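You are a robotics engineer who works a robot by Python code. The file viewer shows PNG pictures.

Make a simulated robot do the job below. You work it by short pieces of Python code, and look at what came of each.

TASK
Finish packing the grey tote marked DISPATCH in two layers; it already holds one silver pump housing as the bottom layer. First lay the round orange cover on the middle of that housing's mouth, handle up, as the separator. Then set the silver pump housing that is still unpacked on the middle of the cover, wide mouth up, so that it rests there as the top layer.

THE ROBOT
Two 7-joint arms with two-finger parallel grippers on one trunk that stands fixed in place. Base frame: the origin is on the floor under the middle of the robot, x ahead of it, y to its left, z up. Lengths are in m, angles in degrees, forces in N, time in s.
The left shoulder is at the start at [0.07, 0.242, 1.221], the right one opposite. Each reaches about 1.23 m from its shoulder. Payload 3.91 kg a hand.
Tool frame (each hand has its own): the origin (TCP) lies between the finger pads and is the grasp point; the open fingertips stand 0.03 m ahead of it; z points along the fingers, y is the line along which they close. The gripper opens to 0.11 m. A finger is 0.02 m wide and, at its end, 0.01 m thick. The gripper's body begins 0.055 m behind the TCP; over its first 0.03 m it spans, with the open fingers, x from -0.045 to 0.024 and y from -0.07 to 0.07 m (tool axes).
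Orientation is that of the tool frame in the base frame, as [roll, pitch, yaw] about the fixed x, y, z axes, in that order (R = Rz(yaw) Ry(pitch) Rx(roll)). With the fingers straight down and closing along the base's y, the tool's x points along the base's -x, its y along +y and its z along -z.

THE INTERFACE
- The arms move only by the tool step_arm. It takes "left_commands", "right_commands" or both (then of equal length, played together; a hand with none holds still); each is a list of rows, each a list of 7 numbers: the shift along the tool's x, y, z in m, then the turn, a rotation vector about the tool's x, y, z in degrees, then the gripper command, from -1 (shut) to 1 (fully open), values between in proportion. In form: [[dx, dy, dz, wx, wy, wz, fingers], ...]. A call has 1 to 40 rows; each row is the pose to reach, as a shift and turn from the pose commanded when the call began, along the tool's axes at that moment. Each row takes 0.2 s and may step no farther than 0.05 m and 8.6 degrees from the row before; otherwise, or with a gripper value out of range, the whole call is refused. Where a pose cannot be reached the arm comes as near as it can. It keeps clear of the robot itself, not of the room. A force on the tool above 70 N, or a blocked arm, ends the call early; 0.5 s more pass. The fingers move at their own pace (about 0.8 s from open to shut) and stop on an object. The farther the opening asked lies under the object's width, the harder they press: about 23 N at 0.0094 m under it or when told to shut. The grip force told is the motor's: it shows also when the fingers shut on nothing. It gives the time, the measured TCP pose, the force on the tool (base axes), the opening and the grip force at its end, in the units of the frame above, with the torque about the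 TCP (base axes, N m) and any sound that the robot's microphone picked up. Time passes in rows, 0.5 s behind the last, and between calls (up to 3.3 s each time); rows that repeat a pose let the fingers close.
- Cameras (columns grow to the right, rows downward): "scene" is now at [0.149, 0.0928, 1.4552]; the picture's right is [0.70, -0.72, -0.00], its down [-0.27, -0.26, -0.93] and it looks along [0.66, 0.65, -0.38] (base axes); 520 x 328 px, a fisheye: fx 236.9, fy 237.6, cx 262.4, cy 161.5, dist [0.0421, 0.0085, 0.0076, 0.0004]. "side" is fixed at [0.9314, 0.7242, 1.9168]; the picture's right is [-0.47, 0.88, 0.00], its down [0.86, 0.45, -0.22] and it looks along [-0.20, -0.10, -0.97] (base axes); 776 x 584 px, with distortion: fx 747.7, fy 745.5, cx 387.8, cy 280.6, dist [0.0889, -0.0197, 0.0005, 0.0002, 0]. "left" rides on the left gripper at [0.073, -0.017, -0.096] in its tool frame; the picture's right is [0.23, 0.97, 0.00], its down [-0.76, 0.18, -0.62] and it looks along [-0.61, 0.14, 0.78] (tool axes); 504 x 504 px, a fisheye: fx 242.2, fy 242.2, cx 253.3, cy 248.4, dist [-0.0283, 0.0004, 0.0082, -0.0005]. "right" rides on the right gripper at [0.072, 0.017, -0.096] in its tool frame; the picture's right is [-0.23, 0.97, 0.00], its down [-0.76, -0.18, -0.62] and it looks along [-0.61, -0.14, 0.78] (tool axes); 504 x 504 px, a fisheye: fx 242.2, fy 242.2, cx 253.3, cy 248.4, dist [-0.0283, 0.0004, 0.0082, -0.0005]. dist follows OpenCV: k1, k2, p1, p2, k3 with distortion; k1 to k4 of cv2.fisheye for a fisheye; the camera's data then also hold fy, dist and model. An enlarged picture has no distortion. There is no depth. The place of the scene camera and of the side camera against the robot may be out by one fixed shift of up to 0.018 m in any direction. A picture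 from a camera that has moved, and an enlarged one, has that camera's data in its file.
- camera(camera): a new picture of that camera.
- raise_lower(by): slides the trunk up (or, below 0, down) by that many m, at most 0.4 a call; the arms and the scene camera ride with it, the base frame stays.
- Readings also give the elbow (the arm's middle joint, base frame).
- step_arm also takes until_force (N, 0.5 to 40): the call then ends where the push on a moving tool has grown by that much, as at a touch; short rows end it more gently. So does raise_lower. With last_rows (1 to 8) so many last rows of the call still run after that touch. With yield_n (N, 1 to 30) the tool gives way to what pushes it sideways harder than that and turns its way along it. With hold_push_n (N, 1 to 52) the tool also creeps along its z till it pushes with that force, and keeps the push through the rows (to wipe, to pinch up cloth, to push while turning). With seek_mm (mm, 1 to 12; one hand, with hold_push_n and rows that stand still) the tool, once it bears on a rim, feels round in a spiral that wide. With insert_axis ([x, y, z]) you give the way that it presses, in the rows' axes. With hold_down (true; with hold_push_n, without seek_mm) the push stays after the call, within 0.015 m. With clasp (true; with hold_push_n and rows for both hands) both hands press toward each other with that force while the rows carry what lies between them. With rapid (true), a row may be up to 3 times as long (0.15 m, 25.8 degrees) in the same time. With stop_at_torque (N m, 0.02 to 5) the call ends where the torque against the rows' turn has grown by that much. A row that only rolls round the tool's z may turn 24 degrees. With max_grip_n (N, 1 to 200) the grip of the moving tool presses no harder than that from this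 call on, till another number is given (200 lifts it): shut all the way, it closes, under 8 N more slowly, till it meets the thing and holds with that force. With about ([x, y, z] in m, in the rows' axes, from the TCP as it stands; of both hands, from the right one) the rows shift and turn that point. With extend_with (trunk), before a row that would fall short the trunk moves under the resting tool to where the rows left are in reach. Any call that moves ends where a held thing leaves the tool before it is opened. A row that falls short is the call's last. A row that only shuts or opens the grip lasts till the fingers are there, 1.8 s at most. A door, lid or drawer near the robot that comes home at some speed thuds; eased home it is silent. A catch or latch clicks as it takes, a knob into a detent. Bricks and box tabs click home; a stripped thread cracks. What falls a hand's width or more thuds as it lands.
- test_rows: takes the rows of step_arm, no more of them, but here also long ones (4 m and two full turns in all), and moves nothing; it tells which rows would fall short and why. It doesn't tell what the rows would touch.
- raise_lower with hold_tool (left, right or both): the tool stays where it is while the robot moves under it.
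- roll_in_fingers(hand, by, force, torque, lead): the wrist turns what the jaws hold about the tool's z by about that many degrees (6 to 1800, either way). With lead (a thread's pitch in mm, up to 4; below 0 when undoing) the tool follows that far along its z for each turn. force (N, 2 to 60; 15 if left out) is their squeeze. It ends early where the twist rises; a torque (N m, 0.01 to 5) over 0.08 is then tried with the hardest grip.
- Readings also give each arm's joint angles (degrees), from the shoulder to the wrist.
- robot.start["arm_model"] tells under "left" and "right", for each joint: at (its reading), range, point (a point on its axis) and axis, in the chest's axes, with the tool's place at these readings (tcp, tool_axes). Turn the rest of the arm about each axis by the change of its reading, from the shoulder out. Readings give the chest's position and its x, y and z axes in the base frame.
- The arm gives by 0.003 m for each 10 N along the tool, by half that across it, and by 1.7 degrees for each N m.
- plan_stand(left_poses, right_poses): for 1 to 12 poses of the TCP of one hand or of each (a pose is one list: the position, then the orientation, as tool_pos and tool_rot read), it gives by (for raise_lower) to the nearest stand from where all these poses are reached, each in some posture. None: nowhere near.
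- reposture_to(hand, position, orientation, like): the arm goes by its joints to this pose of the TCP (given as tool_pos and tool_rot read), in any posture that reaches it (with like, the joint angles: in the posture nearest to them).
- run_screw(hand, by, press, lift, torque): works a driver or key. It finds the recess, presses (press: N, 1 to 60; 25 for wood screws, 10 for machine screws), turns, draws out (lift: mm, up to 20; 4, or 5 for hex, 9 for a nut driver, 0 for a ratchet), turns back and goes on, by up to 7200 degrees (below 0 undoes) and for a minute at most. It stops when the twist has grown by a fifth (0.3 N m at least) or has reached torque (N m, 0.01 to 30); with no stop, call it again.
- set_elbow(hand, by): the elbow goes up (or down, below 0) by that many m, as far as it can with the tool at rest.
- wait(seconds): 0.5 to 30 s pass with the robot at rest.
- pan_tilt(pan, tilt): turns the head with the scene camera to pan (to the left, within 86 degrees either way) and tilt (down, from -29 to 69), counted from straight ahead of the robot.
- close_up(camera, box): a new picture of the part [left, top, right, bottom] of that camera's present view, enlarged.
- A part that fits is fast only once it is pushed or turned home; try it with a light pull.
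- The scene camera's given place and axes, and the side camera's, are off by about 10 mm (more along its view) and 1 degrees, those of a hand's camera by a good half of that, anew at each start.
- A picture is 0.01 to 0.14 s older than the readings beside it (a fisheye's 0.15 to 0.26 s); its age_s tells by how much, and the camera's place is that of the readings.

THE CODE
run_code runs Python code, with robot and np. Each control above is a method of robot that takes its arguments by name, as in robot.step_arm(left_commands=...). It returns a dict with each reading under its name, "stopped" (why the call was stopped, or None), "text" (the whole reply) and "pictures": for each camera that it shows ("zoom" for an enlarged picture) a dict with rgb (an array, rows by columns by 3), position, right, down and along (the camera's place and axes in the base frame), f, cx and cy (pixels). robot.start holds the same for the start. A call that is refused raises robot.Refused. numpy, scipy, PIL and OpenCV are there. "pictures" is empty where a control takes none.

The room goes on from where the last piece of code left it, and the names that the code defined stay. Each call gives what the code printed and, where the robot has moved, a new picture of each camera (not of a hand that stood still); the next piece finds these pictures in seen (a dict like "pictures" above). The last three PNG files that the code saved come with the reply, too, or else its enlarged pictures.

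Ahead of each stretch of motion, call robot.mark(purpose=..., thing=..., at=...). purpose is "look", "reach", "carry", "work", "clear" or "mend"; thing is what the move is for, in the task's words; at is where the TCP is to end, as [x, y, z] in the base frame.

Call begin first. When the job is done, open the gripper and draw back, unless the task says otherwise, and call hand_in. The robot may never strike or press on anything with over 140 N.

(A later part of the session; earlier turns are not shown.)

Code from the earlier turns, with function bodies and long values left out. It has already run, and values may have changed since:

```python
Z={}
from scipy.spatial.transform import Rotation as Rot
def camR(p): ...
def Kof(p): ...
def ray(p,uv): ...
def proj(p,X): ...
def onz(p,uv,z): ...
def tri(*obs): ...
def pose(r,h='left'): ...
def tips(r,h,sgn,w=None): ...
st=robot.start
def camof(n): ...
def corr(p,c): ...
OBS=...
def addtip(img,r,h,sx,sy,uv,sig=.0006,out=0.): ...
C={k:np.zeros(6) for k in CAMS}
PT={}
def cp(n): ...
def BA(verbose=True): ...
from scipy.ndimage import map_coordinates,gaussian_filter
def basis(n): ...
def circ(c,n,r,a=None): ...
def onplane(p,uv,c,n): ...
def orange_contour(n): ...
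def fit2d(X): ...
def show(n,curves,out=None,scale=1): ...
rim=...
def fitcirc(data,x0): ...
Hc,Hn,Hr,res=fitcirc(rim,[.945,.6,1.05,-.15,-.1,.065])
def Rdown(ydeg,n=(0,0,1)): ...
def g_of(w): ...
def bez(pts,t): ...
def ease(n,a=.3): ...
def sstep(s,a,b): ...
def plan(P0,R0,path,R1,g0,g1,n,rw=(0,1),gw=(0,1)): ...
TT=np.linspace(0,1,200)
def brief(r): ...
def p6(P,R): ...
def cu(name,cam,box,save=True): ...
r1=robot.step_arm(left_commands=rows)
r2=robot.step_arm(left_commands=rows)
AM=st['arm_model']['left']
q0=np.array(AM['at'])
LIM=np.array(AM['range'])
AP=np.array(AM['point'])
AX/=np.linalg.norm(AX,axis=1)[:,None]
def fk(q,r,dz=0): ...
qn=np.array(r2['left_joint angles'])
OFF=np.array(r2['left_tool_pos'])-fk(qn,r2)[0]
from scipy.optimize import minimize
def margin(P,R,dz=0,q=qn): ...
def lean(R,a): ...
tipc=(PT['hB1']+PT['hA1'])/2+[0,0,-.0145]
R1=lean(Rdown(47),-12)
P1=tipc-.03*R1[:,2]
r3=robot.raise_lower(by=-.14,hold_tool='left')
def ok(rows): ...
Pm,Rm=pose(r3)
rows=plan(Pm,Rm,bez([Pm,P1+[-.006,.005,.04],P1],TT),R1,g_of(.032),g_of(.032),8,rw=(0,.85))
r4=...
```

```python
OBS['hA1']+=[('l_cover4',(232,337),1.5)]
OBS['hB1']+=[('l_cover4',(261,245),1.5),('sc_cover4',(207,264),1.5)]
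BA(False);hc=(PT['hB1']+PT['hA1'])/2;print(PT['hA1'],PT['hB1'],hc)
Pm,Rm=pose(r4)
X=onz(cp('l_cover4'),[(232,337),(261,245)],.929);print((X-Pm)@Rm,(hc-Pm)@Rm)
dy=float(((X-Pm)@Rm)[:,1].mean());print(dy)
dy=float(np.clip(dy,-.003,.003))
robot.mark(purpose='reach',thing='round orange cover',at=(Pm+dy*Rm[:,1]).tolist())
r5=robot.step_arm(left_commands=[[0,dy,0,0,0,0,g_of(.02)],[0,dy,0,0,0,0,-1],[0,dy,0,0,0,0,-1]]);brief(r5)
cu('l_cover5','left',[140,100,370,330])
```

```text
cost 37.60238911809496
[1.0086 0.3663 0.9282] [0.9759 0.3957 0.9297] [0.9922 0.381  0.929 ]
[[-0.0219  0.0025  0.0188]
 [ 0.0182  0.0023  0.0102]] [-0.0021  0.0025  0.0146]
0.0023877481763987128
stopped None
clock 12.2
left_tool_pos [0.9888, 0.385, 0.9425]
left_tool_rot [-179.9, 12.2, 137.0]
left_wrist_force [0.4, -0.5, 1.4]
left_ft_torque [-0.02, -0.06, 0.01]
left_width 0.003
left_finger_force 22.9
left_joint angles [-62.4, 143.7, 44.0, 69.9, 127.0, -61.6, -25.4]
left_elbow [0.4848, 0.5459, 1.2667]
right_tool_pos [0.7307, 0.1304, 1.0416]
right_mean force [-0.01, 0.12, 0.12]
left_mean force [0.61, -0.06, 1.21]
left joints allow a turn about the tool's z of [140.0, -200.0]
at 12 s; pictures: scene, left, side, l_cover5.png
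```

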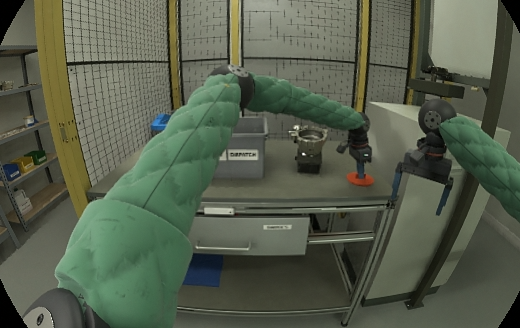

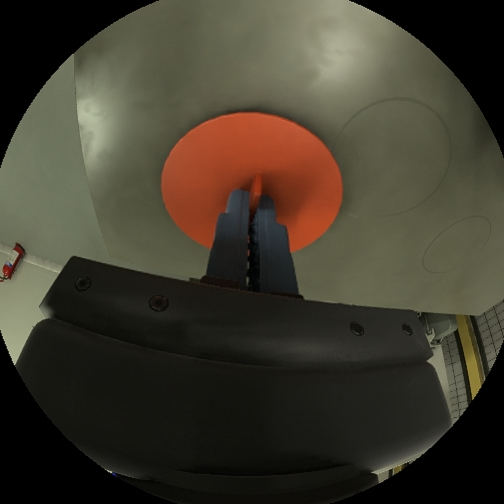

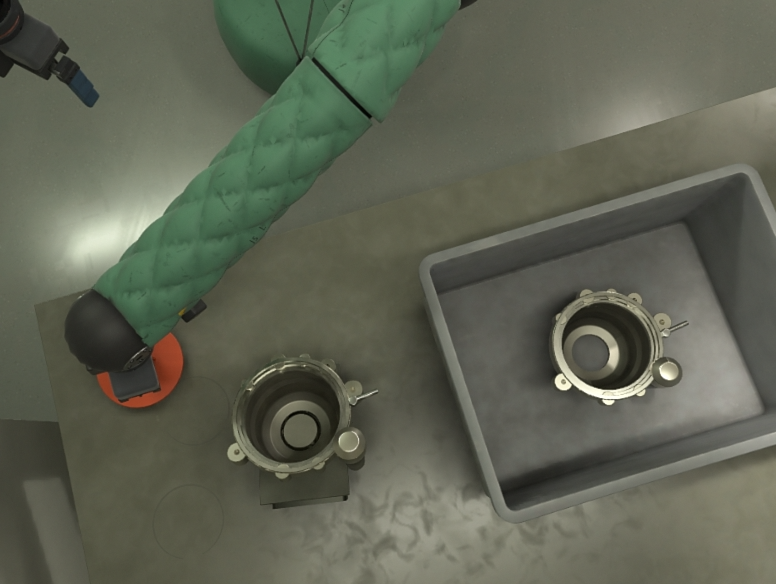

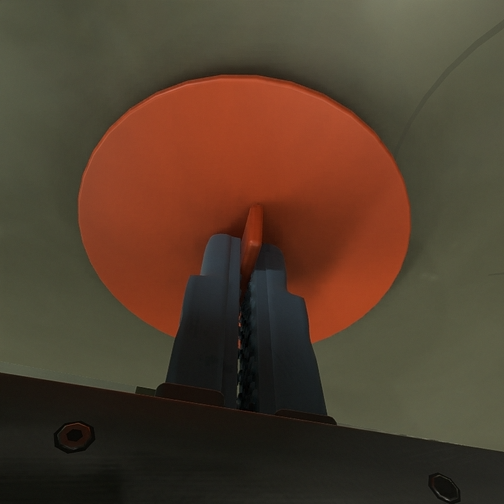

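```python
trim2=[(72,283),(114,140),(230,43),(330,28),(430,48),(545,135),(597,300),(335,551),(150,476),(480,508)]
for z in (.98,.985,.99,1.0):print(z,fit2d(onz(cp('s_tote2'),trim2,z)))
T=fit2d(onz(cp('s_tote2'),trim2,.988))[0]
Pm,Rm=pose(r5)
cov0=np.array([.9922,.381,.909])
P1=np.array([T[0],T[1],1.04])+(Pm-cov0)
path=bez([Pm,Pm+[0,0,.2],[.97,.41,1.27],[.80,.72,1.19],P1+[0,0,.15],P1+[0,0,.08],P1],TT)
cb=path-(Pm-cov0)-[0,0,.01]
m=np.hypot(cb[:,0]-.951,cb[:,1]-.605)<.16;print('over housing',cb[m,2].min())
a=(cb[:,:2]-PT['tFR'][:2])@np.array([-.7,.714]);m=np.abs(a)<.075;print('over rim',cb[m,2].min(),'top',cb[:,2].max())
rows=plan(Pm,Rm,path,Rm,-1,-1,25)
if ok(rows) and cb[m,2].min()>1.11:
    robot.mark(purpose='carry',thing='round orange cover',at=(P1-[0,0,.052]).tolist())
    r6=robot.step_arm(left_commands=rows);brief(r6);print(P1)
    cu('s_tote6','side',[540,270,730,412]);cu('l_cover6','left',[120,50,390,320])
```

```text
0.98 (array([0.7015, 0.8949, 0.066 ]), np.float64(0.0010626947758905936))
0.985 (array([0.7028, 0.894 , 0.0657]), np.float64(0.0010568450666143506))
0.99 (array([0.704 , 0.893 , 0.0653]), np.float64(0.0010509960480797834))
1.0 (array([0.7065, 0.8911, 0.0646]), np.float64(0.0010392985320967542))
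over housing 1.1059322918022152
over rim 1.1485959990784356 top 1.1595856518427137
max step 0.0421 0.0
every row is in reach
stopped None
clock 18.2
left_tool_pos [0.6992, 0.8979, 1.0764]
left_tool_rot [-179.9, 12.1, 137.1]
left_wrist_force [0.5, -0.7, -0.2]
left_ft_torque [0.04, 0.0, -0.03]
left_width 0.003
left_finger_force 23.4
left_joint angles [-33.7, 106.4, 35.7, 64.9, 112.0, -89.7, -57.5]
left_elbow [0.1903, 0.7578, 1.2086]
right_tool_pos [0.7308, 0.1305, 1.0415]
left joints allow a turn about the tool's z of [110.0, -250.0]
[0.7001 0.8974 1.0735]
at 18 s; pictures: scene, left, side, s_tote6.png, l_cover6.png
```

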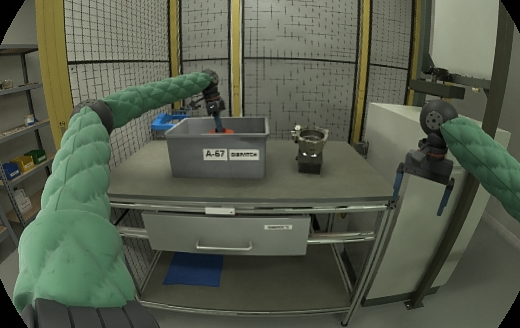

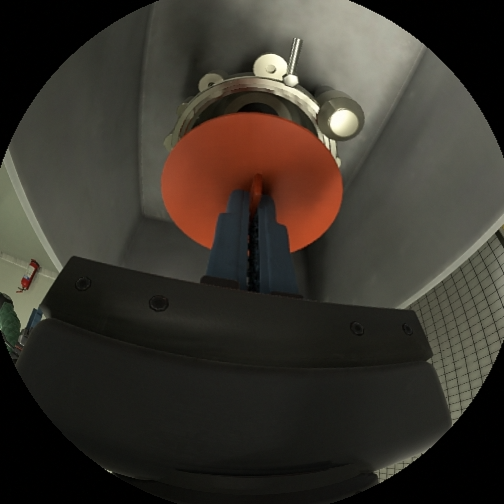

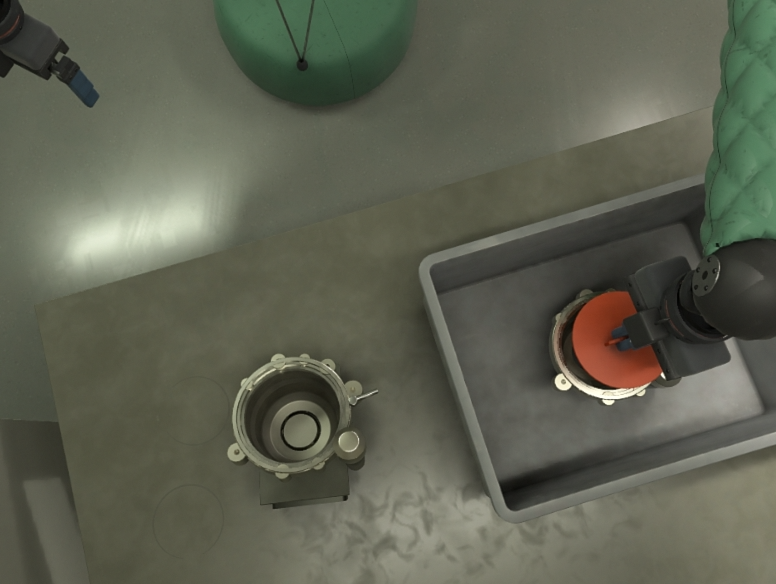

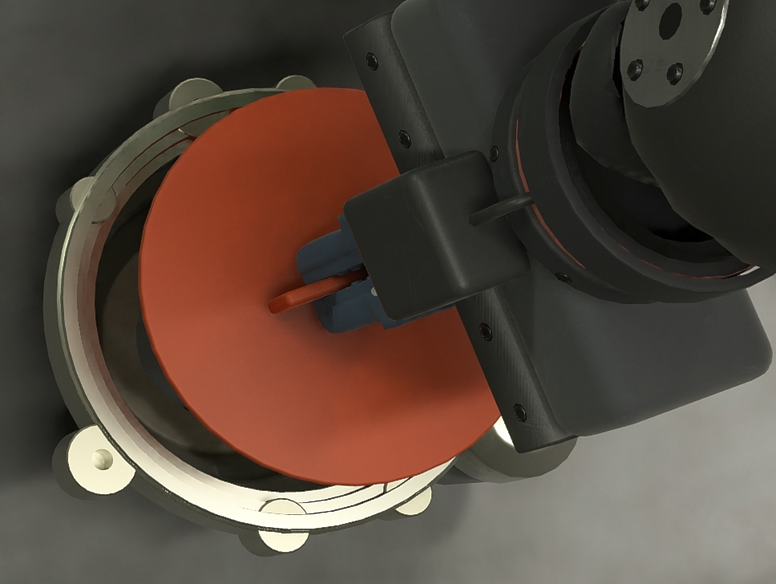

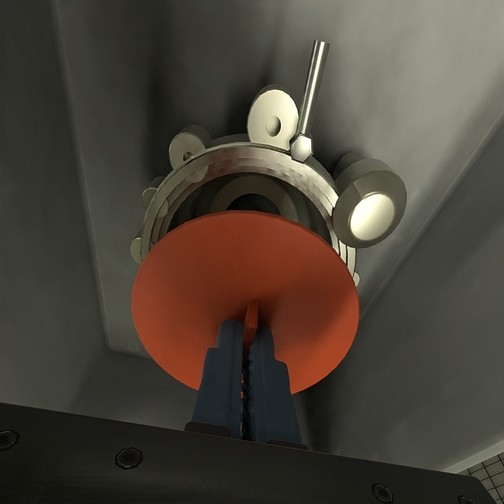

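```python
cu('l_tote6','left',[235,25,375,165]);cu('l_tote6b','left',[155,50,295,190]);cu('l_cover6b','left',[152,85,352,285])
```

```text
at 18 s; pictures: l_tote6.png, l_tote6b.png, l_cover6b.png
```

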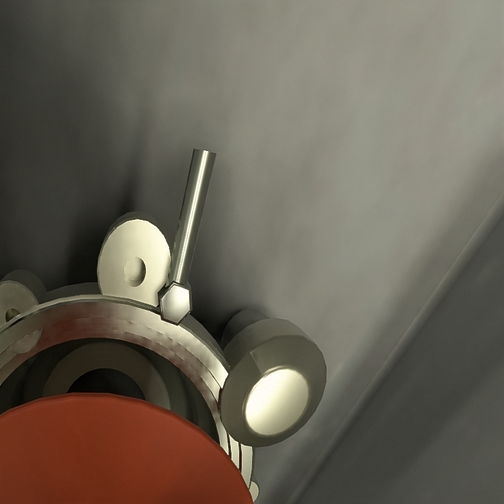

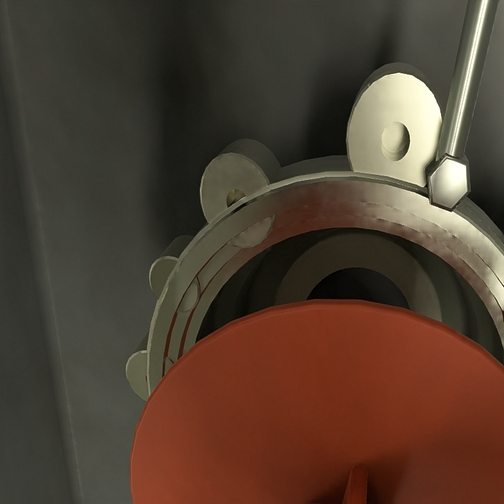

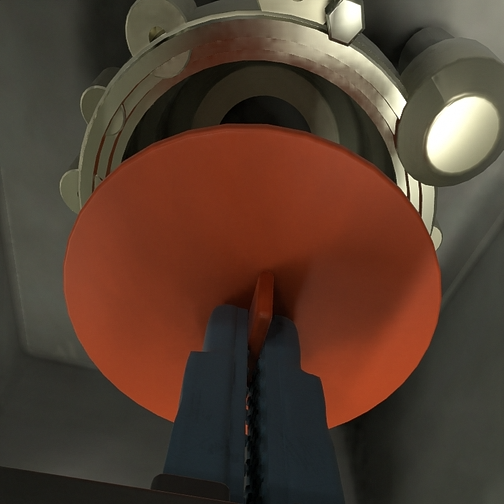

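```python
OBS['Tlug2']=[('s_tote2',(590,174),1.5),('l_tote6',(134,272),1.5),('l_tote6b',(395,141),1.5)]
OBS['Thex']=[('s_tote2',(613,225),1.5),('l_tote6',(176,304),1.5),('l_tote6b',(449,183),1.5)]
OBS['Tpin']=[('s_tote2',(712,176),2),('l_tote6',(204,151),2)]
OBS['Tcap']=[('s_tote2',(623,411),2),('l_tote6',(277,403),2)]
OBS['Tlug3']=[('s_tote2',(461,67),2),('l_tote6b',(235,199),2)]
BA()
def edge_pts(n,c,nrm,r,angs,win=8,feat=None,mins=0):
    # strongest edge along the image normal of the projected circle
    p=cp(n);im=Z[n]['rgb'].astype(float);F=gaussian_filter(im.mean(2) if feat is None else feat(im),.7)
    U=proj(p,circ(c,nrm,r,angs));U2=proj(p,circ(c,nrm,r,np.array(angs)+.5));U3=proj(p,circ(c,nrm,r*1.02,angs));out=[]
    for u,u2,u3 in zip(U,U2,U3):
        t=u2-u;nn=np.array([t[1],-t[0]])/np.linalg.norm(t);nn*=np.sign(nn@(u3-u))
        s=np.arange(-win,win+.01,.25);q=u+np.outer(s,nn)
        if q.min()<0 or q[:,0].max()>=im.shape[1] or q[:,1].max()>=im.shape[0]: continue
        g=-np.gradient(map_coordinates(F,[q[:,1],q[:,0]],order=3))*4;i=g.argmax()
        if g[i]>mins and 1<i<len(s)-2: out.append(q[i])
    return np.array(out)
org=lambda im:100*np.clip((im[...,0]-im[...,1])/(im[...,0]+15),0,.45)
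Pm,Rm=pose(r6);P5,R5=pose(r5)
cc=Pm+Rm@R5.T@(cov0-P5);print('expected cover',cc)
cn=np.array([0,0,1.]);cr=.0555
for w in (14,6):
    data={'s_tote6':edge_pts('s_tote6',cc,cn,cr,np.arange(-140,60,5),w,org,4),'l_cover6b':edge_pts('l_cover6b',cc,cn,cr,np.arange(10,265,5),w,org,4)}
    cc,cn,cr,res=fitcirc(data,[*cc,cn[0],cn[1],cr]);print('cover',cc,cn,cr,res.std(),len(res))
tc=np.array([.7035,.8934,.988]);tn=np.array([0,0,1.]);tr=.0648
for w in (8,4):
    data={k:edge_pts(k,tc,tn,tr,a,w,None,4) for k,a in [('s_tote2',np.r_[np.arange(-125,-25,4),np.arange(-5,80,4),np.arange(118,130,3),np.arange(155,235,4)]),('l_cover6b',np.r_[np.arange(66,82,3),np.arange(118,130,3),np.arange(155,222,3)])]}
    tc,tn,tr,res=fitcirc(data,[*tc,tn[0],tn[1],tr]);print('rim',tc,tn,tr,res.std(),len(res))
show('s_tote6',[circ(cc,cn,cr),circ(tc,tn,tr)]);show('l_cover6b',[circ(cc,cn,cr),circ(tc,tn,tr)],scale=1.5);show('s_tote2',[circ(tc,tn,tr)])
```

```text
scene [-3.9773  7.3479  5.3717] [-0.0339 -0.233  -0.7006]
side [-4.3382  2.1917 24.8509] [-0.5836 -0.3159 -0.1031]
left [2.0435 3.687  5.705 ] [-0.1725  0.1524 -0.0564]
right [1.0174 0.6554 4.6006] [ 0.1976 -0.1812  0.021 ]
hA [0.9205 0.4019 0.9285] [0.9 0.7 1.1]
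hB [0.8885 0.4313 0.929 ] [0.9 0.7 1.1]
cap [0.9487 0.6769 1.0724] [0.9 0.9 1.1]
lug [1.015  0.5745 1.0599] [0.8 0.8 0.8]
lug2 [0.8973 0.6526 1.0476] [0.9 0.8 0.9]
pin [0.8863 0.6774 1.0528] [0.9 0.9 1.4]
stFL [0.8741 0.6143 0.9483] [0.7 0.7 0.8]
stFR [0.9284 0.5277 0.951 ] [1.8 1.3 1.5]
stBR [1.0603 0.6155 0.9843] [0.9 1.  1.4]
tFR [0.7394 0.6537 1.0794] [2.3 2.2 3.8]
tFL [0.4667 0.9327 1.0763] [2.1 2.5 3. ]
tBR [0.9417 0.8569 1.0802] [2.1 2.3 5.3]
tab [0.9901 0.2126 0.8992] [1.6 1.2 2.1]
lab1 [0.5698 0.8196 0.9806] [6.3 9.8 7.7]
lab2 [0.623  0.742  0.9926] [5.8 7.1 5.6]
hA1 [1.0086 0.3663 0.9282] [0.8 0.5 0.8]
hB1 [0.9759 0.3957 0.9297] [0.6 0.4 0.8]
Tlug2 [0.6475 0.9384 0.9867] [0.5 0.5 1.9]
Thex [0.6591 0.9466 0.9949] [0.5 0.4 1.8]
Tpin [0.6355 0.9637 0.9928] [0.5 0.6 2.8]
Tcap [0.7007 0.9668 0.9964] [0.7 0.6 1.7]
Tlug3 [0.6374 0.8988 0.9862] [0.5 0.6 1.7]
('tool', 'l_f1', array([ 0.2, -0. ,  0.1]))
('tool', 'l_f1', array([1.1, 0.3, 0.6]))
('tool', 'l_f2', array([0.1, 0.6, 0.4]))
('tool', 'l_f2', array([0.9, 0.4, 0.8]))
('tool', 'sc_lf', array([-0.1, -0.1, -0.2]))
('tool', 'sc_lf', array([ 0.1, -0.4, -0.6]))
('tool', 'sc_lf', array([-0.3,  0.9,  0.8]))
('tool', 's_lf', array([-0.2,  0.2,  0.1]))
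('tool', 's_rf', array([ 0.1, -0. , -0. ]))
('tool', 'sc_rf', array([-0.1, -0.5, -0.3]))
('tool', 'sc_rf', array([ 0.1,  1.6, -0. ]))
('tool', 'l_cover1', array([ 0.3, -0.1,  0.1]))
('tool', 'l_cover1', array([-0.8, -1.3, -0.3]))
('tool', 'l_cover1', array([-0.8, -1.5, -0.3]))
('tool', 'sc_cover1', array([-0.1, -0.4, -0.5]))
('tool', 'sc_cover1', array([ 0.3, -0.8, -0.1]))
('tool', 'r_cover1', array([ 0.6, -1.1, -0.5]))
('tool', 'l_cover2', array([ 0.1,  1.5, -0.5]))
('tool', 'l_cover2', array([-0.8,  1.1, -0.6]))
('tool', 'l_cover2', array([-0.4,  0.4, -0.4]))
('tool', 'sc_cover2', array([-0.2,  0.5, -0. ]))
('tool', 'sc_cover2', array([0.2, 0.6, 0.6]))
cost 38.0844650187904
expected cover [0.7026 0.8939 1.0429]
cover [0.7039 0.8937 1.0409] [-0.0224  0.0001  0.9997] 0.05584335899841369 0.3262472334724941 91
cover [0.704  0.8937 1.0409] [-0.0219  0.0007  0.9998] 0.05583504580847821 0.25937265172063323 91
rim [0.7031 0.8927 0.9879] [-0.0215  0.009   0.9997] 0.0650585613083744 0.46613260121134914 100
rim [0.7029 0.893  0.9872] [-0.0199  0.0158  0.9997] 0.06510379561422819 0.36358213599130385 97
at 18 s; pictures: s_tote6_ov.png, l_cover6b_ov.png, s_tote2_ov.png
```

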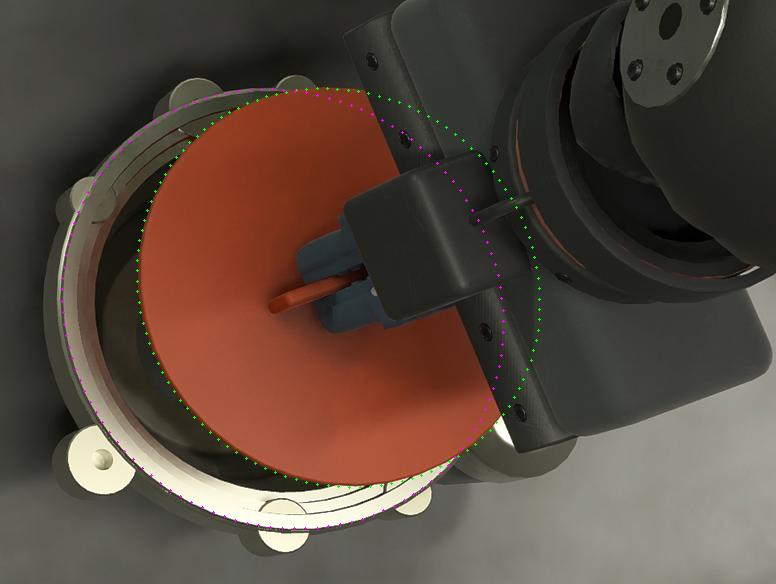

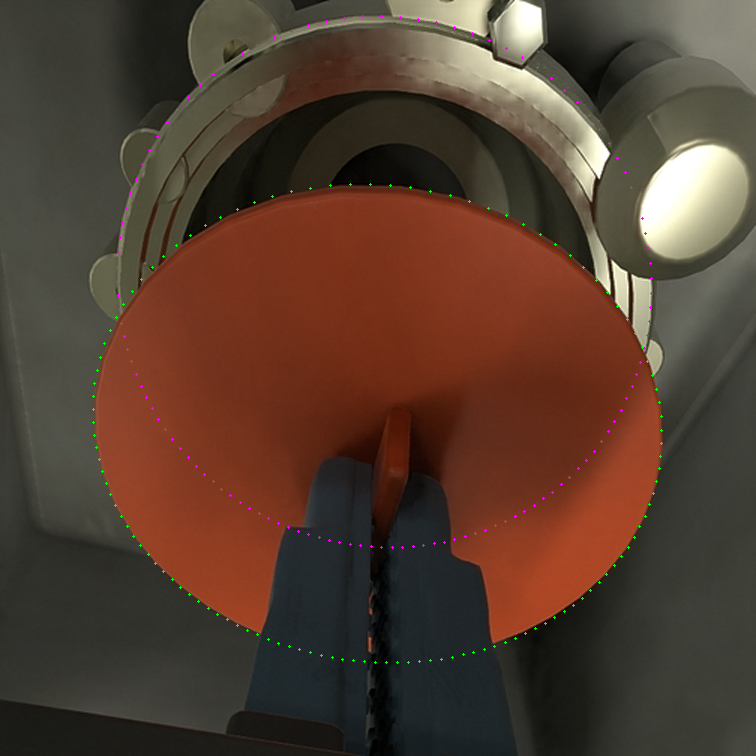

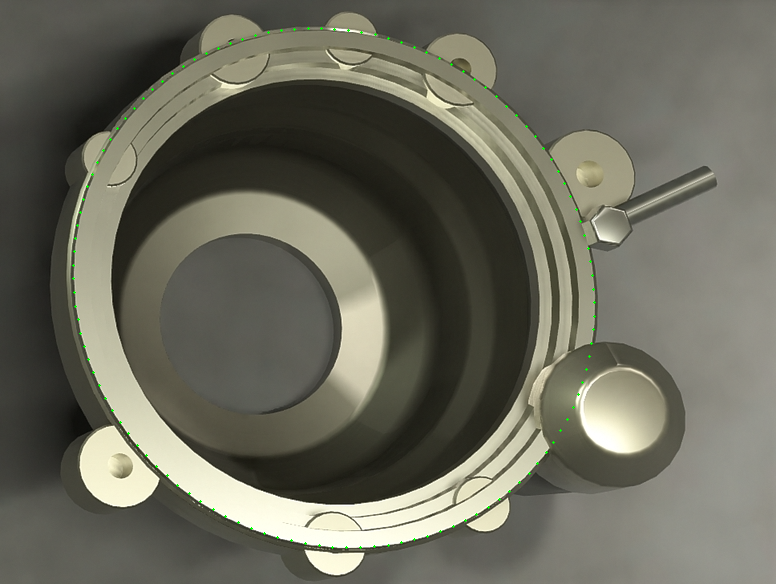

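```python
TC=np.array([.7030,.8928,.9875]);ccm=np.array([.7036,.8937,1.0415])
Pm,Rm=pose(r6);goal=Pm+(TC-ccm)
robot.mark(purpose='carry',thing='round orange cover',at=goal.tolist())
rows=plan(Pm,Rm,bez([Pm,goal+[0,0,.018]],TT),Rm,-1,-1,5)
if ok(rows):
    r7=robot.step_arm(left_commands=rows);P7,R7=pose(r7);print(P7,goal,r7['left_wrist_force'])
    e=np.clip((goal-P7)[:2],-.002,.002)
    rows=[[*map(float,R7.T@np.r_[e*min(1,(i+1)/2),-.002*(i+1)]),0,0,0,-1] for i in range(15)]
    r8=robot.step_arm(left_commands=rows,until_force=4);brief(r8)
    P8,R8=pose(r8);print('cover top now',ccm+P8-Pm)
    cu('s_tote8','side',[540,286,700,406]);cu('l_cover8','left',[120,50,390,320])
```

```text
max step 0.009 0.0
every row is in reach
[0.6995 0.8967 1.0399] [0.6986 0.897  1.0224] [1.1, 0.3, 0.4]
stopped stopped in row 10 (left hand): the force on the tool changed by as much as was asked; the commanded pose now lies on the row's line, as far along as the tool got
clock 22.1
left_tool_pos [0.7, 0.8968, 1.0262]
left_tool_rot [-179.8, 12.0, 137.1]
left_wrist_force [1.0, -0.2, 1.3]
left_ft_torque [0.0, 0.04, 0.02]
left_width 0.003
left_finger_force 22.8
left_joint angles [-35.6, 104.6, 34.6, 67.1, 111.6, -86.0, -57.3]
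left_elbow [0.1868, 0.7598, 1.1906]
right_tool_pos [0.7307, 0.1307, 1.0415]
stopped in row 10 (left hand) the force on the tool changed by as much as was asked; the commanded pose now lies on the row's line, as far along as the tool got
left joints allow a turn about the tool's z of [110.0, -250.0]
cover top now [0.7044 0.8926 0.9913]
at 22 s; pictures: scene, left, side, s_tote8.png, l_cover8.png
```

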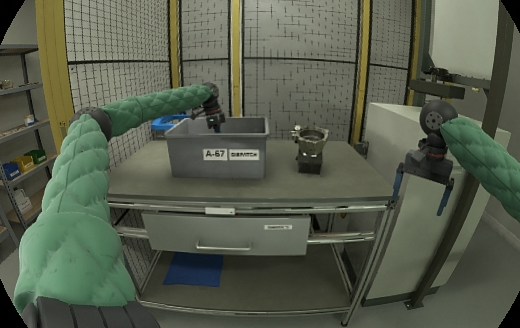

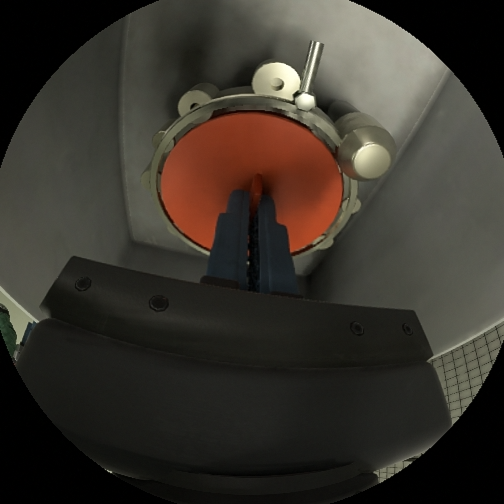

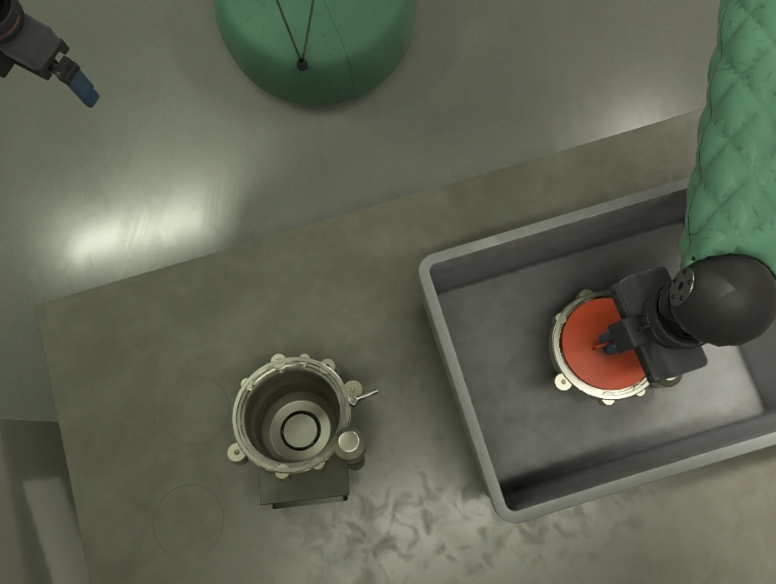

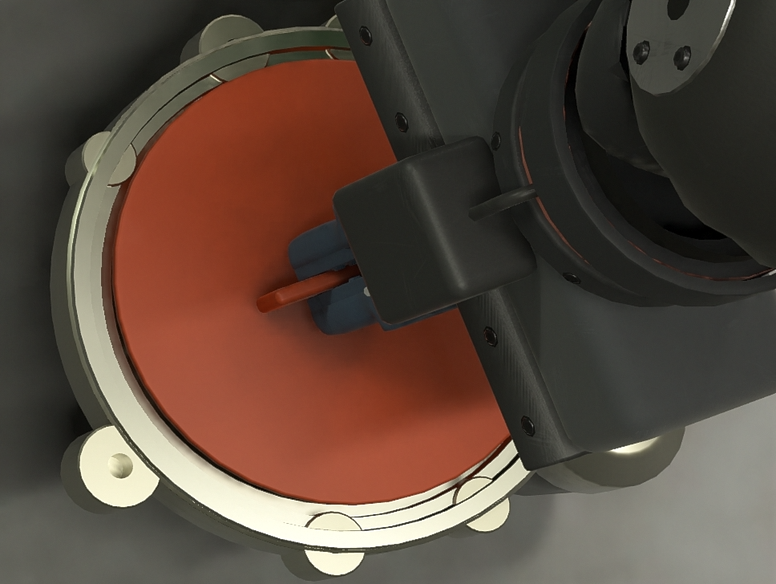

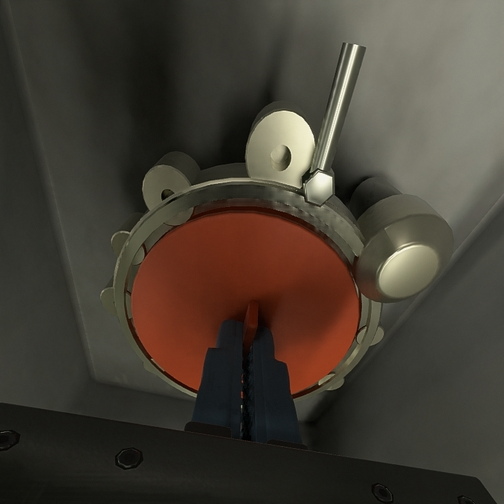

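```python
cu('l_tote8','left',[240,30,400,190]);cu('l_tote8b','left',[130,70,270,210]);cu('l_tote8c','left',[280,150,400,270])
```

```text
at 22 s; pictures: l_tote8.png, l_tote8b.png, l_tote8c.png
```

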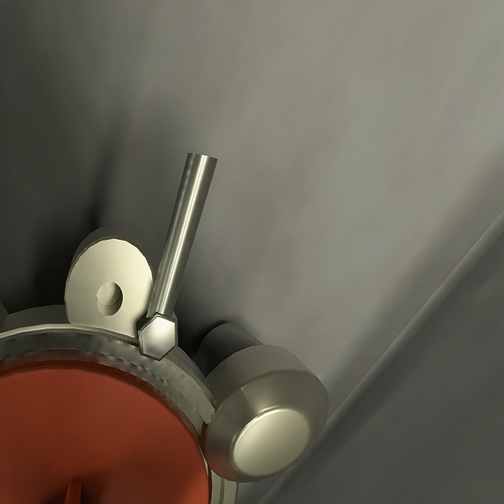

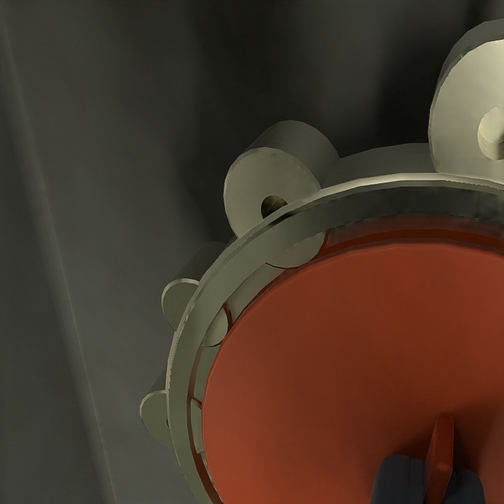

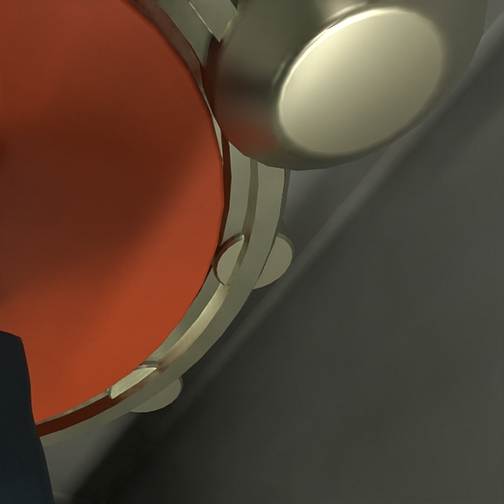

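```python
OBS['Tlug2']+=[('l_tote8',(109,299),1.5)]
OBS['Thex']+=[('l_tote8',(157,338),1.5)]
OBS['Tpin']+=[('l_tote8',(202,156),2)]
OBS['Tcap']+=[('l_tote8',(272,441),2),('l_tote8c',(362,81),3)]
OBS['Tlug3']+=[('l_tote8b',(274,210),2)]
OBS['Tlug4']=[('s_tote8',(482,504),3),('l_tote8c',(255,262),3)]
BA(False);print({k:PT[k] for k in PT if k[0]=='T'});print(C)
cc=np.array([.7044,.8926,.9900]);cn=np.array([0,0,1.]);cr=.0555
for w in (12,5):
    data={'s_tote8':edge_pts('s_tote8',cc,cn,cr,np.arange(-150,60,5),w,org,4),'l_cover8':edge_pts('l_cover8',cc,cn,cr,np.r_[np.arange(0,70,5),np.arange(195,265,5)],w/2,org,4)}
    cc,cn,cr,res=fitcirc(data,[*cc,cn[0],cn[1],cr]);print('cover',cc,cn,cr,res.std(),len(res))
for w in (6,3):
    data={k:edge_pts(k,tc,tn,tr,a,w,None,4) for k,a in [('s_tote8',np.r_[np.arange(-125,-25,4),np.arange(-5,60,4)]),('l_cover8',np.r_[np.arange(20,82,3),np.arange(118,130,3),np.arange(155,260,3)])]}
    tc,tn,tr,res=fitcirc(data,[*tc,tn[0],tn[1],tr]);print('rim',tc,tn,tr,res.std(),len(res))
# unpacked housing, from all views so far
cu('s_house8','side',[215,350,389,481],False)
u,v=proj(corr(seen['scene'],C['scene']),Hc)[0];cu('sc_house8','scene',[u-26,v-12,u+26,v+40],False)
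Hc,Hn,Hr,res=fitcirc(rim,[*Hc,Hn[0],Hn[1],Hr]);print(Hc,Hn,Hr)
show('s_house8',[circ(Hc,Hn,Hr)]);show('sc_house8',[circ(Hc,Hn,Hr)],scale=1.5);show('l_cover8',[circ(cc,cn,cr),circ(tc,tn,tr)],scale=2)
```

```text
cost 57.9132893636732
{'Tlug2': array([0.6481, 0.938 , 0.9889]), 'Thex': array([0.6595, 0.946 , 0.9967]), 'Tpin': array([0.6365, 0.9625, 0.996 ]), 'Tcap': array([0.701 , 0.9665, 0.998 ]), 'Tlug3': array([0.6387, 0.8988, 0.9884]), 'Tlug4': array([0.7359, 0.9477, 0.9887])}
{'scene': array([-0.0051,  0.007 ,  0.0062, -0.0013, -0.0025, -0.0128]), 'side': array([-0.0046, -0.0001,  0.0243, -0.0127, -0.0054, -0.002 ]), 'left': array([ 0.0017,  0.0017,  0.0055, -0.0169,  0.0051, -0.    ]), 'right': array([ 0.0015,  0.0004,  0.0047,  0.0021, -0.0044,  0.0001])}
cover [0.7033 0.8913 0.99  ] [-0.0695  0.0023  0.9976] 0.05577958358726114 0.6499572632963387 61
cover [0.7031 0.8915 0.9896] [-0.0806  0.0185  0.9966] 0.055845634016640694 0.5082883017240383 56
rim [0.7035 0.8926 0.9878] [-0.0448  0.0012  0.999 ] 0.0650282708694687 1.2276491395961242 76
rim [0.704  0.8925 0.9887] [-0.0449  0.0082  0.999 ] 0.06475377823290743 0.186264437748496 62
[0.9517 0.6046 1.0516] [-0.2085 -0.1155  0.9712] 0.06503703305713526
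at 22 s; pictures: s_house8_ov.png, sc_house8_ov.png, l_cover8_ov.png
```

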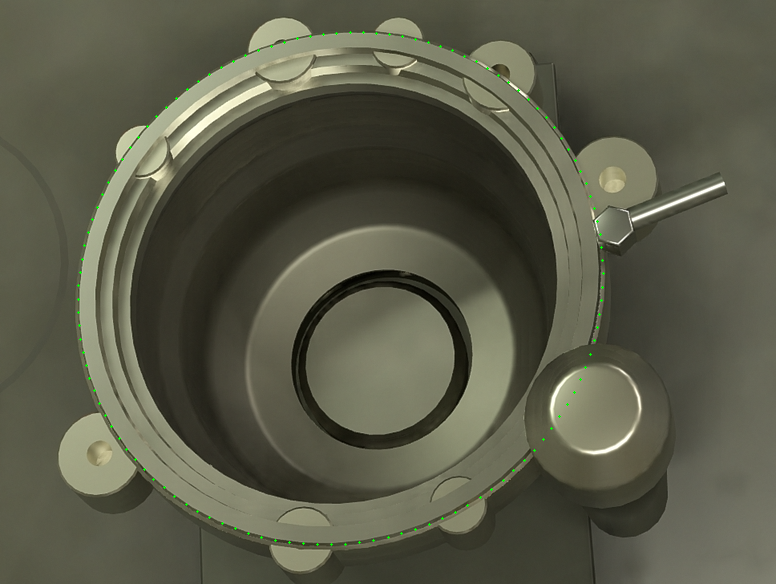

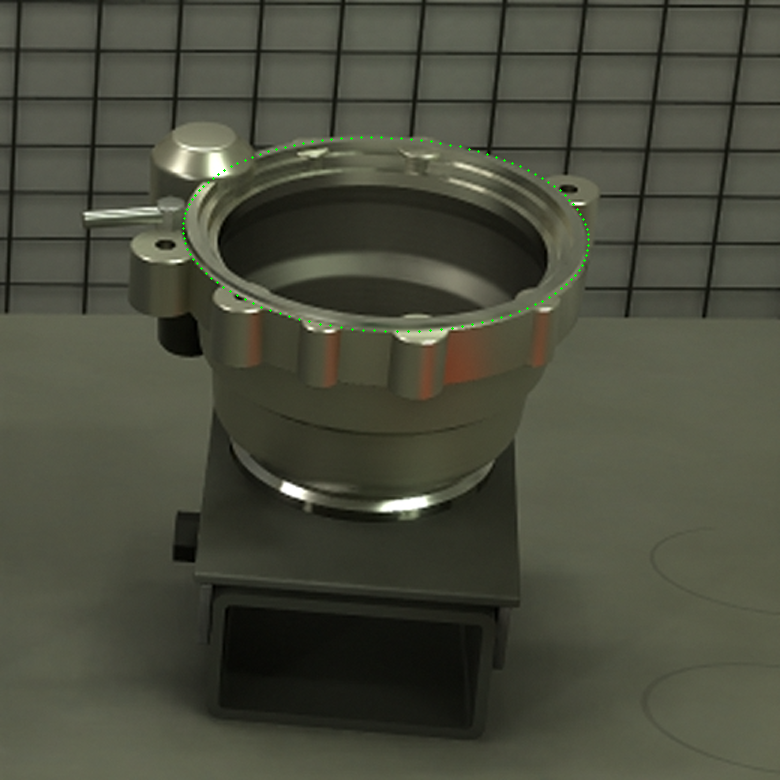

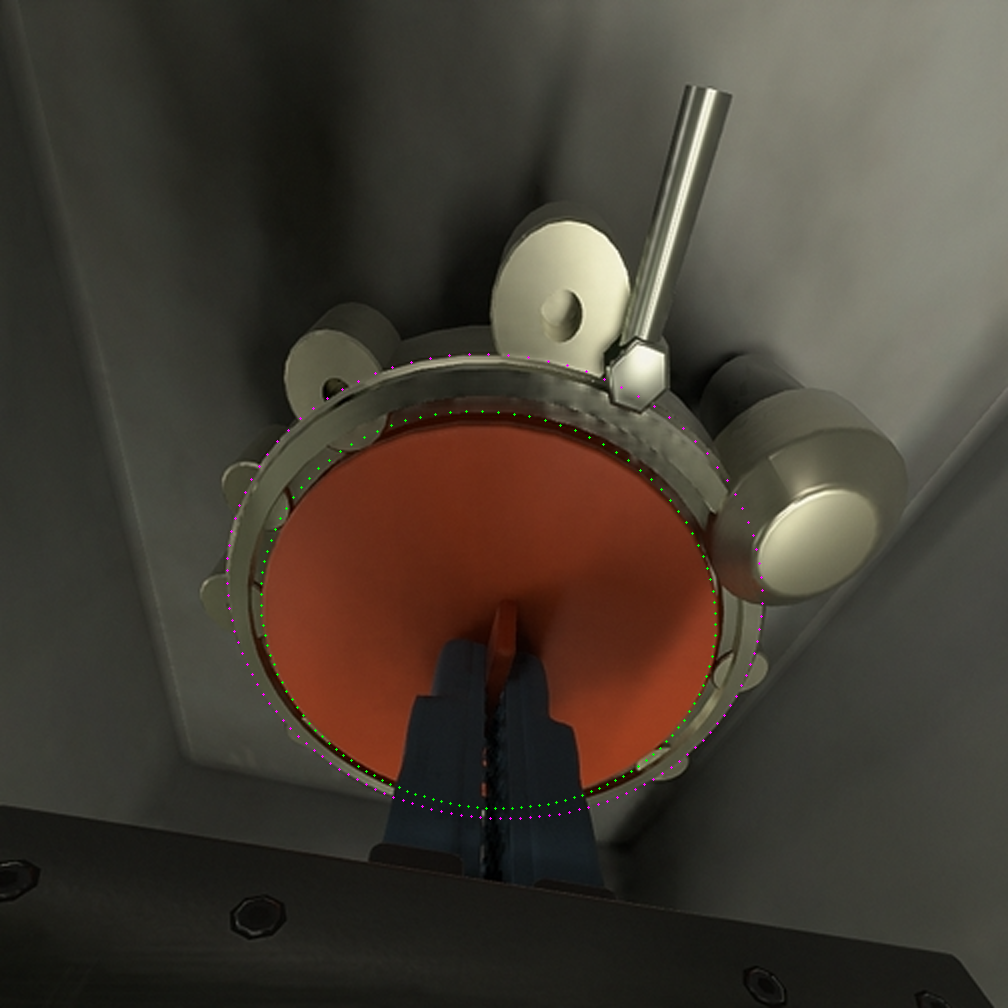

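```python
P0_,R0_=pose(st)
for n,uvs in [('l_f1',[(250,196),(296,194),(345,141)]),('l_f2',[(265,198),(228,183),(175,102)])]:
    print((onplane(cp(n),uvs,P0_+.009*R0_[:,0],R0_[:,0])-P0_)@R0_)
n=np.cross(PT['stBR']-PT['stFR'],PT['stFL']-PT['stFR']);print('stand n',n/np.linalg.norm(n))
for k in ('cap','lug','lug2','pin'): v=PT[k]-Hc;print(k,v@Hn,np.linalg.norm(v-Hn*(v@Hn)))
Hn0=np.array([-.198,-.109,.974]);Hn0/=np.linalg.norm(Hn0)
Pm,Rm=pose(r8);R1=Rdown(117,Hn0);P1=Hc+Hn0*.065
path=bez([Pm,Pm+[0,0,.13],Pm+[0,0,.2],[.84,.70,1.21],P1+Hn0*.09,P1],TT)
a=(path[:,:2]-PT['tFR'][:2])@np.array([-.7,.714]);print('tips over rim',path[np.abs(a)<.06,2].min()-.035,'top',path[:,2].max())
rows=plan(Pm,Rm,path,R1,g_of(.03),g_of(.06),19,rw=(.08,.92),gw=(.15,.7))
if ok(rows):
    robot.mark(purpose='clear',thing='round orange cover',at=Pm.tolist())
    r9=robot.step_arm(left_commands=[[0,0,0,0,0,0,g_of(.03)]]);print(r9['left_width'],r9['left_wrist_force'],r9['stopped'])
    robot.mark(purpose='reach',thing='unpacked silver pump housing',at=(Hc+Hn0*.006).tolist())
    r10=robot.step_arm(left_commands=rows);brief(r10);print(p6(P1,R1))
    cu('s_tote10','side',[540,286,700,406]);cu('l_house10','left',[120,90,390,360])
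    u,v=proj(corr(robot.camera(camera='scene')['pictures']['scene'],C['scene']),Hc)[0];cu('sc_house10','scene',[u-26,v-24,u+26,v+28])
```

```text
[[ 0.009  -0.0702  0.0049]
 [ 0.009  -0.0648  0.0082]
 [ 0.009  -0.0654  0.0305]]
[[0.009  0.07   0.0043]
 [0.009  0.0641 0.0067]
 [0.009  0.0638 0.0323]]
stand n [-0.1895 -0.0857  0.9781]
cap 0.012103588814594958 0.07392510803081326
lug -0.0019601861015148643 0.07091150262150112
lug2 0.0016668266750272129 0.07229543808527004
pin 0.006114952899826786 0.09748229159284368
tips over rim 1.1587132370120579 top 1.1988412165632107
max step 0.0359 8.39
every row is in reach
0.0299 [0.1, 1.5, 0.0] None
stopped None
clock 27.0
left_tool_pos [0.9385, 0.5971, 1.1129]
left_tool_rot [179.3, 12.9, -153.1]
left_wrist_force [0.1, 0.9, 0.1]
left_ft_torque [0.04, 0.0, 0.02]
left_width 0.061
left_finger_force 0.1
left_joint angles [-46.1, 137.3, 33.5, 66.8, 119.2, -72.5, 34.7]
left_elbow [0.3886, 0.5928, 1.343]
right_tool_pos [0.7306, 0.1303, 1.0417]
left joints allow a turn about the tool's z of [210.0, -140.0]
[0.9388230124613162, 0.597498485860327, 1.1149256152677427, 179.58572176148135, 13.057992809371322, -153.0]
at 27 s; pictures: scene, left, side, s_tote10.png, l_house10.png, sc_house10.png
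```

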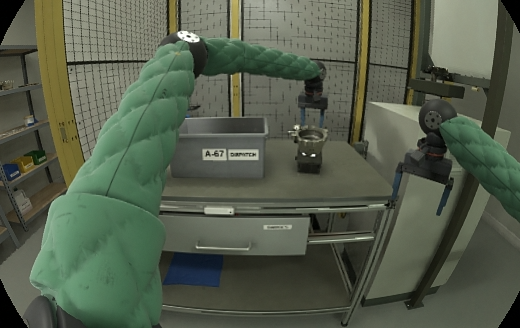

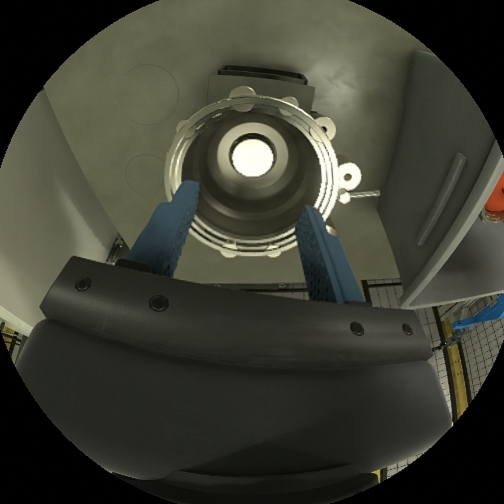

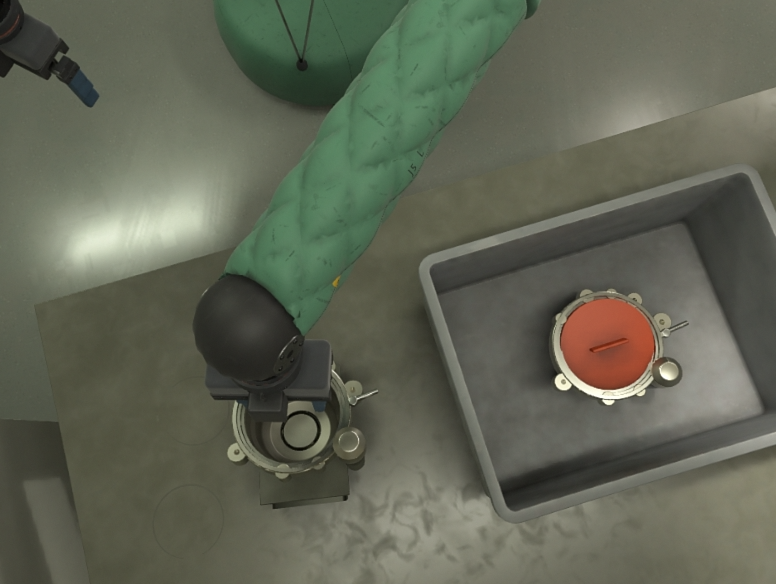

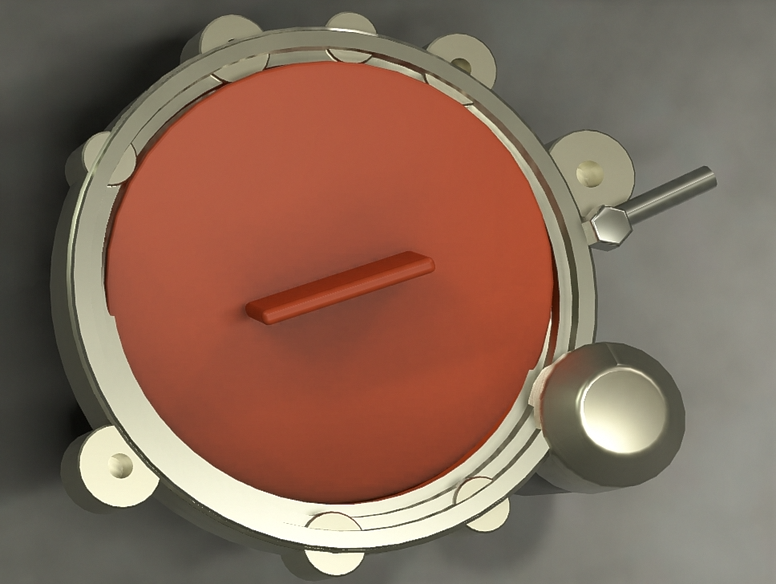

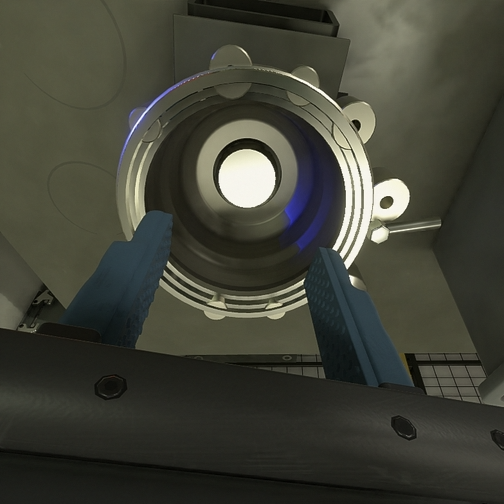

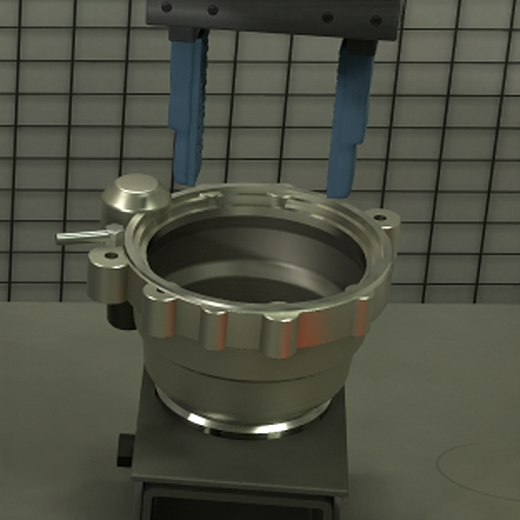

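```python
cu('s_tote10b','side',[548,298,668,394]);cu('l_tote10','left',[470,165,504,230]);cu('l_house10b','left',[158,75,348,265])
```

```text
at 27 s; pictures: s_tote10b.png, l_tote10.png, l_house10b.png
```

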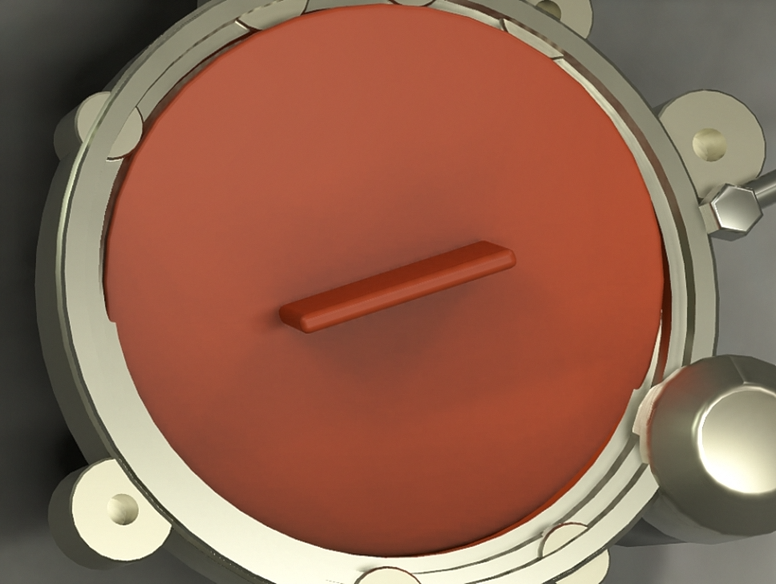

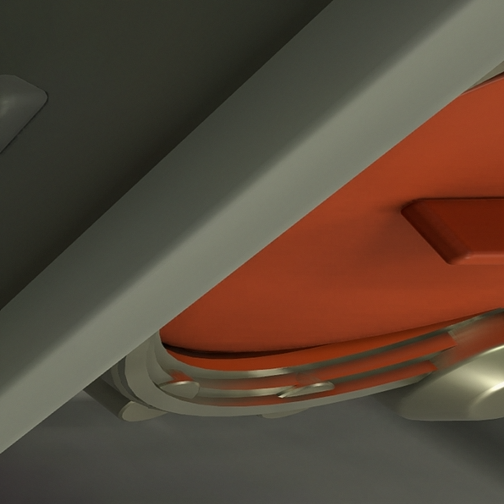

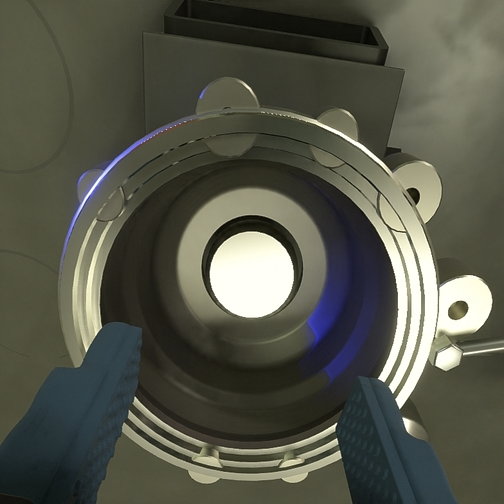

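```python
OBS['lug2'].append(('l_house10b',(457,311),1.5));OBS['pin'].append(('l_house10',(440,222),2))
OBS['stFL'].append(('l_house10b',(405,68),2));OBS['stFR'].append(('l_house10b',(143,32),2))
OBS['hex']=[('s_house2',(613,226),1.5),('l_house10b',(447,357),1.5)]
OBS['lug'].append(('sc_house10',(381,217),1));OBS['lug2'].append(('sc_house10',(111,256),1));OBS['cap'].append(('sc_house10',(137,183),1.5))
OBS['lug3']=[('s_house2',(498,75),2),('l_house10b',(411,198),2),('sc_house10',(161,290),1.5)]
OBS['locpin']=[('s_house2',(380,360),1.5),('l_house10b',(252,275),1.5)]
BA(False);print({k:PT[k] for k in ('lug','lug2','lug3','hex','cap','locpin','stFL','stFR','stBR')})
import matplotlib
```

```text
cost 68.00878756461259
{'lug': array([1.0156, 0.5745, 1.0595]), 'lug2': array([0.8983, 0.6527, 1.0468]), 'lug3': array([0.8885, 0.6139, 1.0399]), 'hex': array([0.9088, 0.6588, 1.0555]), 'cap': array([0.9492, 0.6771, 1.0713]), 'locpin': array([0.9672, 0.6154, 0.9789]), 'stFL': array([0.8748, 0.6148, 0.9476]), 'stFR': array([0.9327, 0.5309, 0.9477]), 'stBR': array([1.0611, 0.6158, 0.9837])}
Traceback (most recent call last):
  File "code27", line 9, in <module>
    import matplotlib
ModuleNotFoundError: No module named 'matplotlib'
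at 27 s; pictures: none, as the robot has not moved
```

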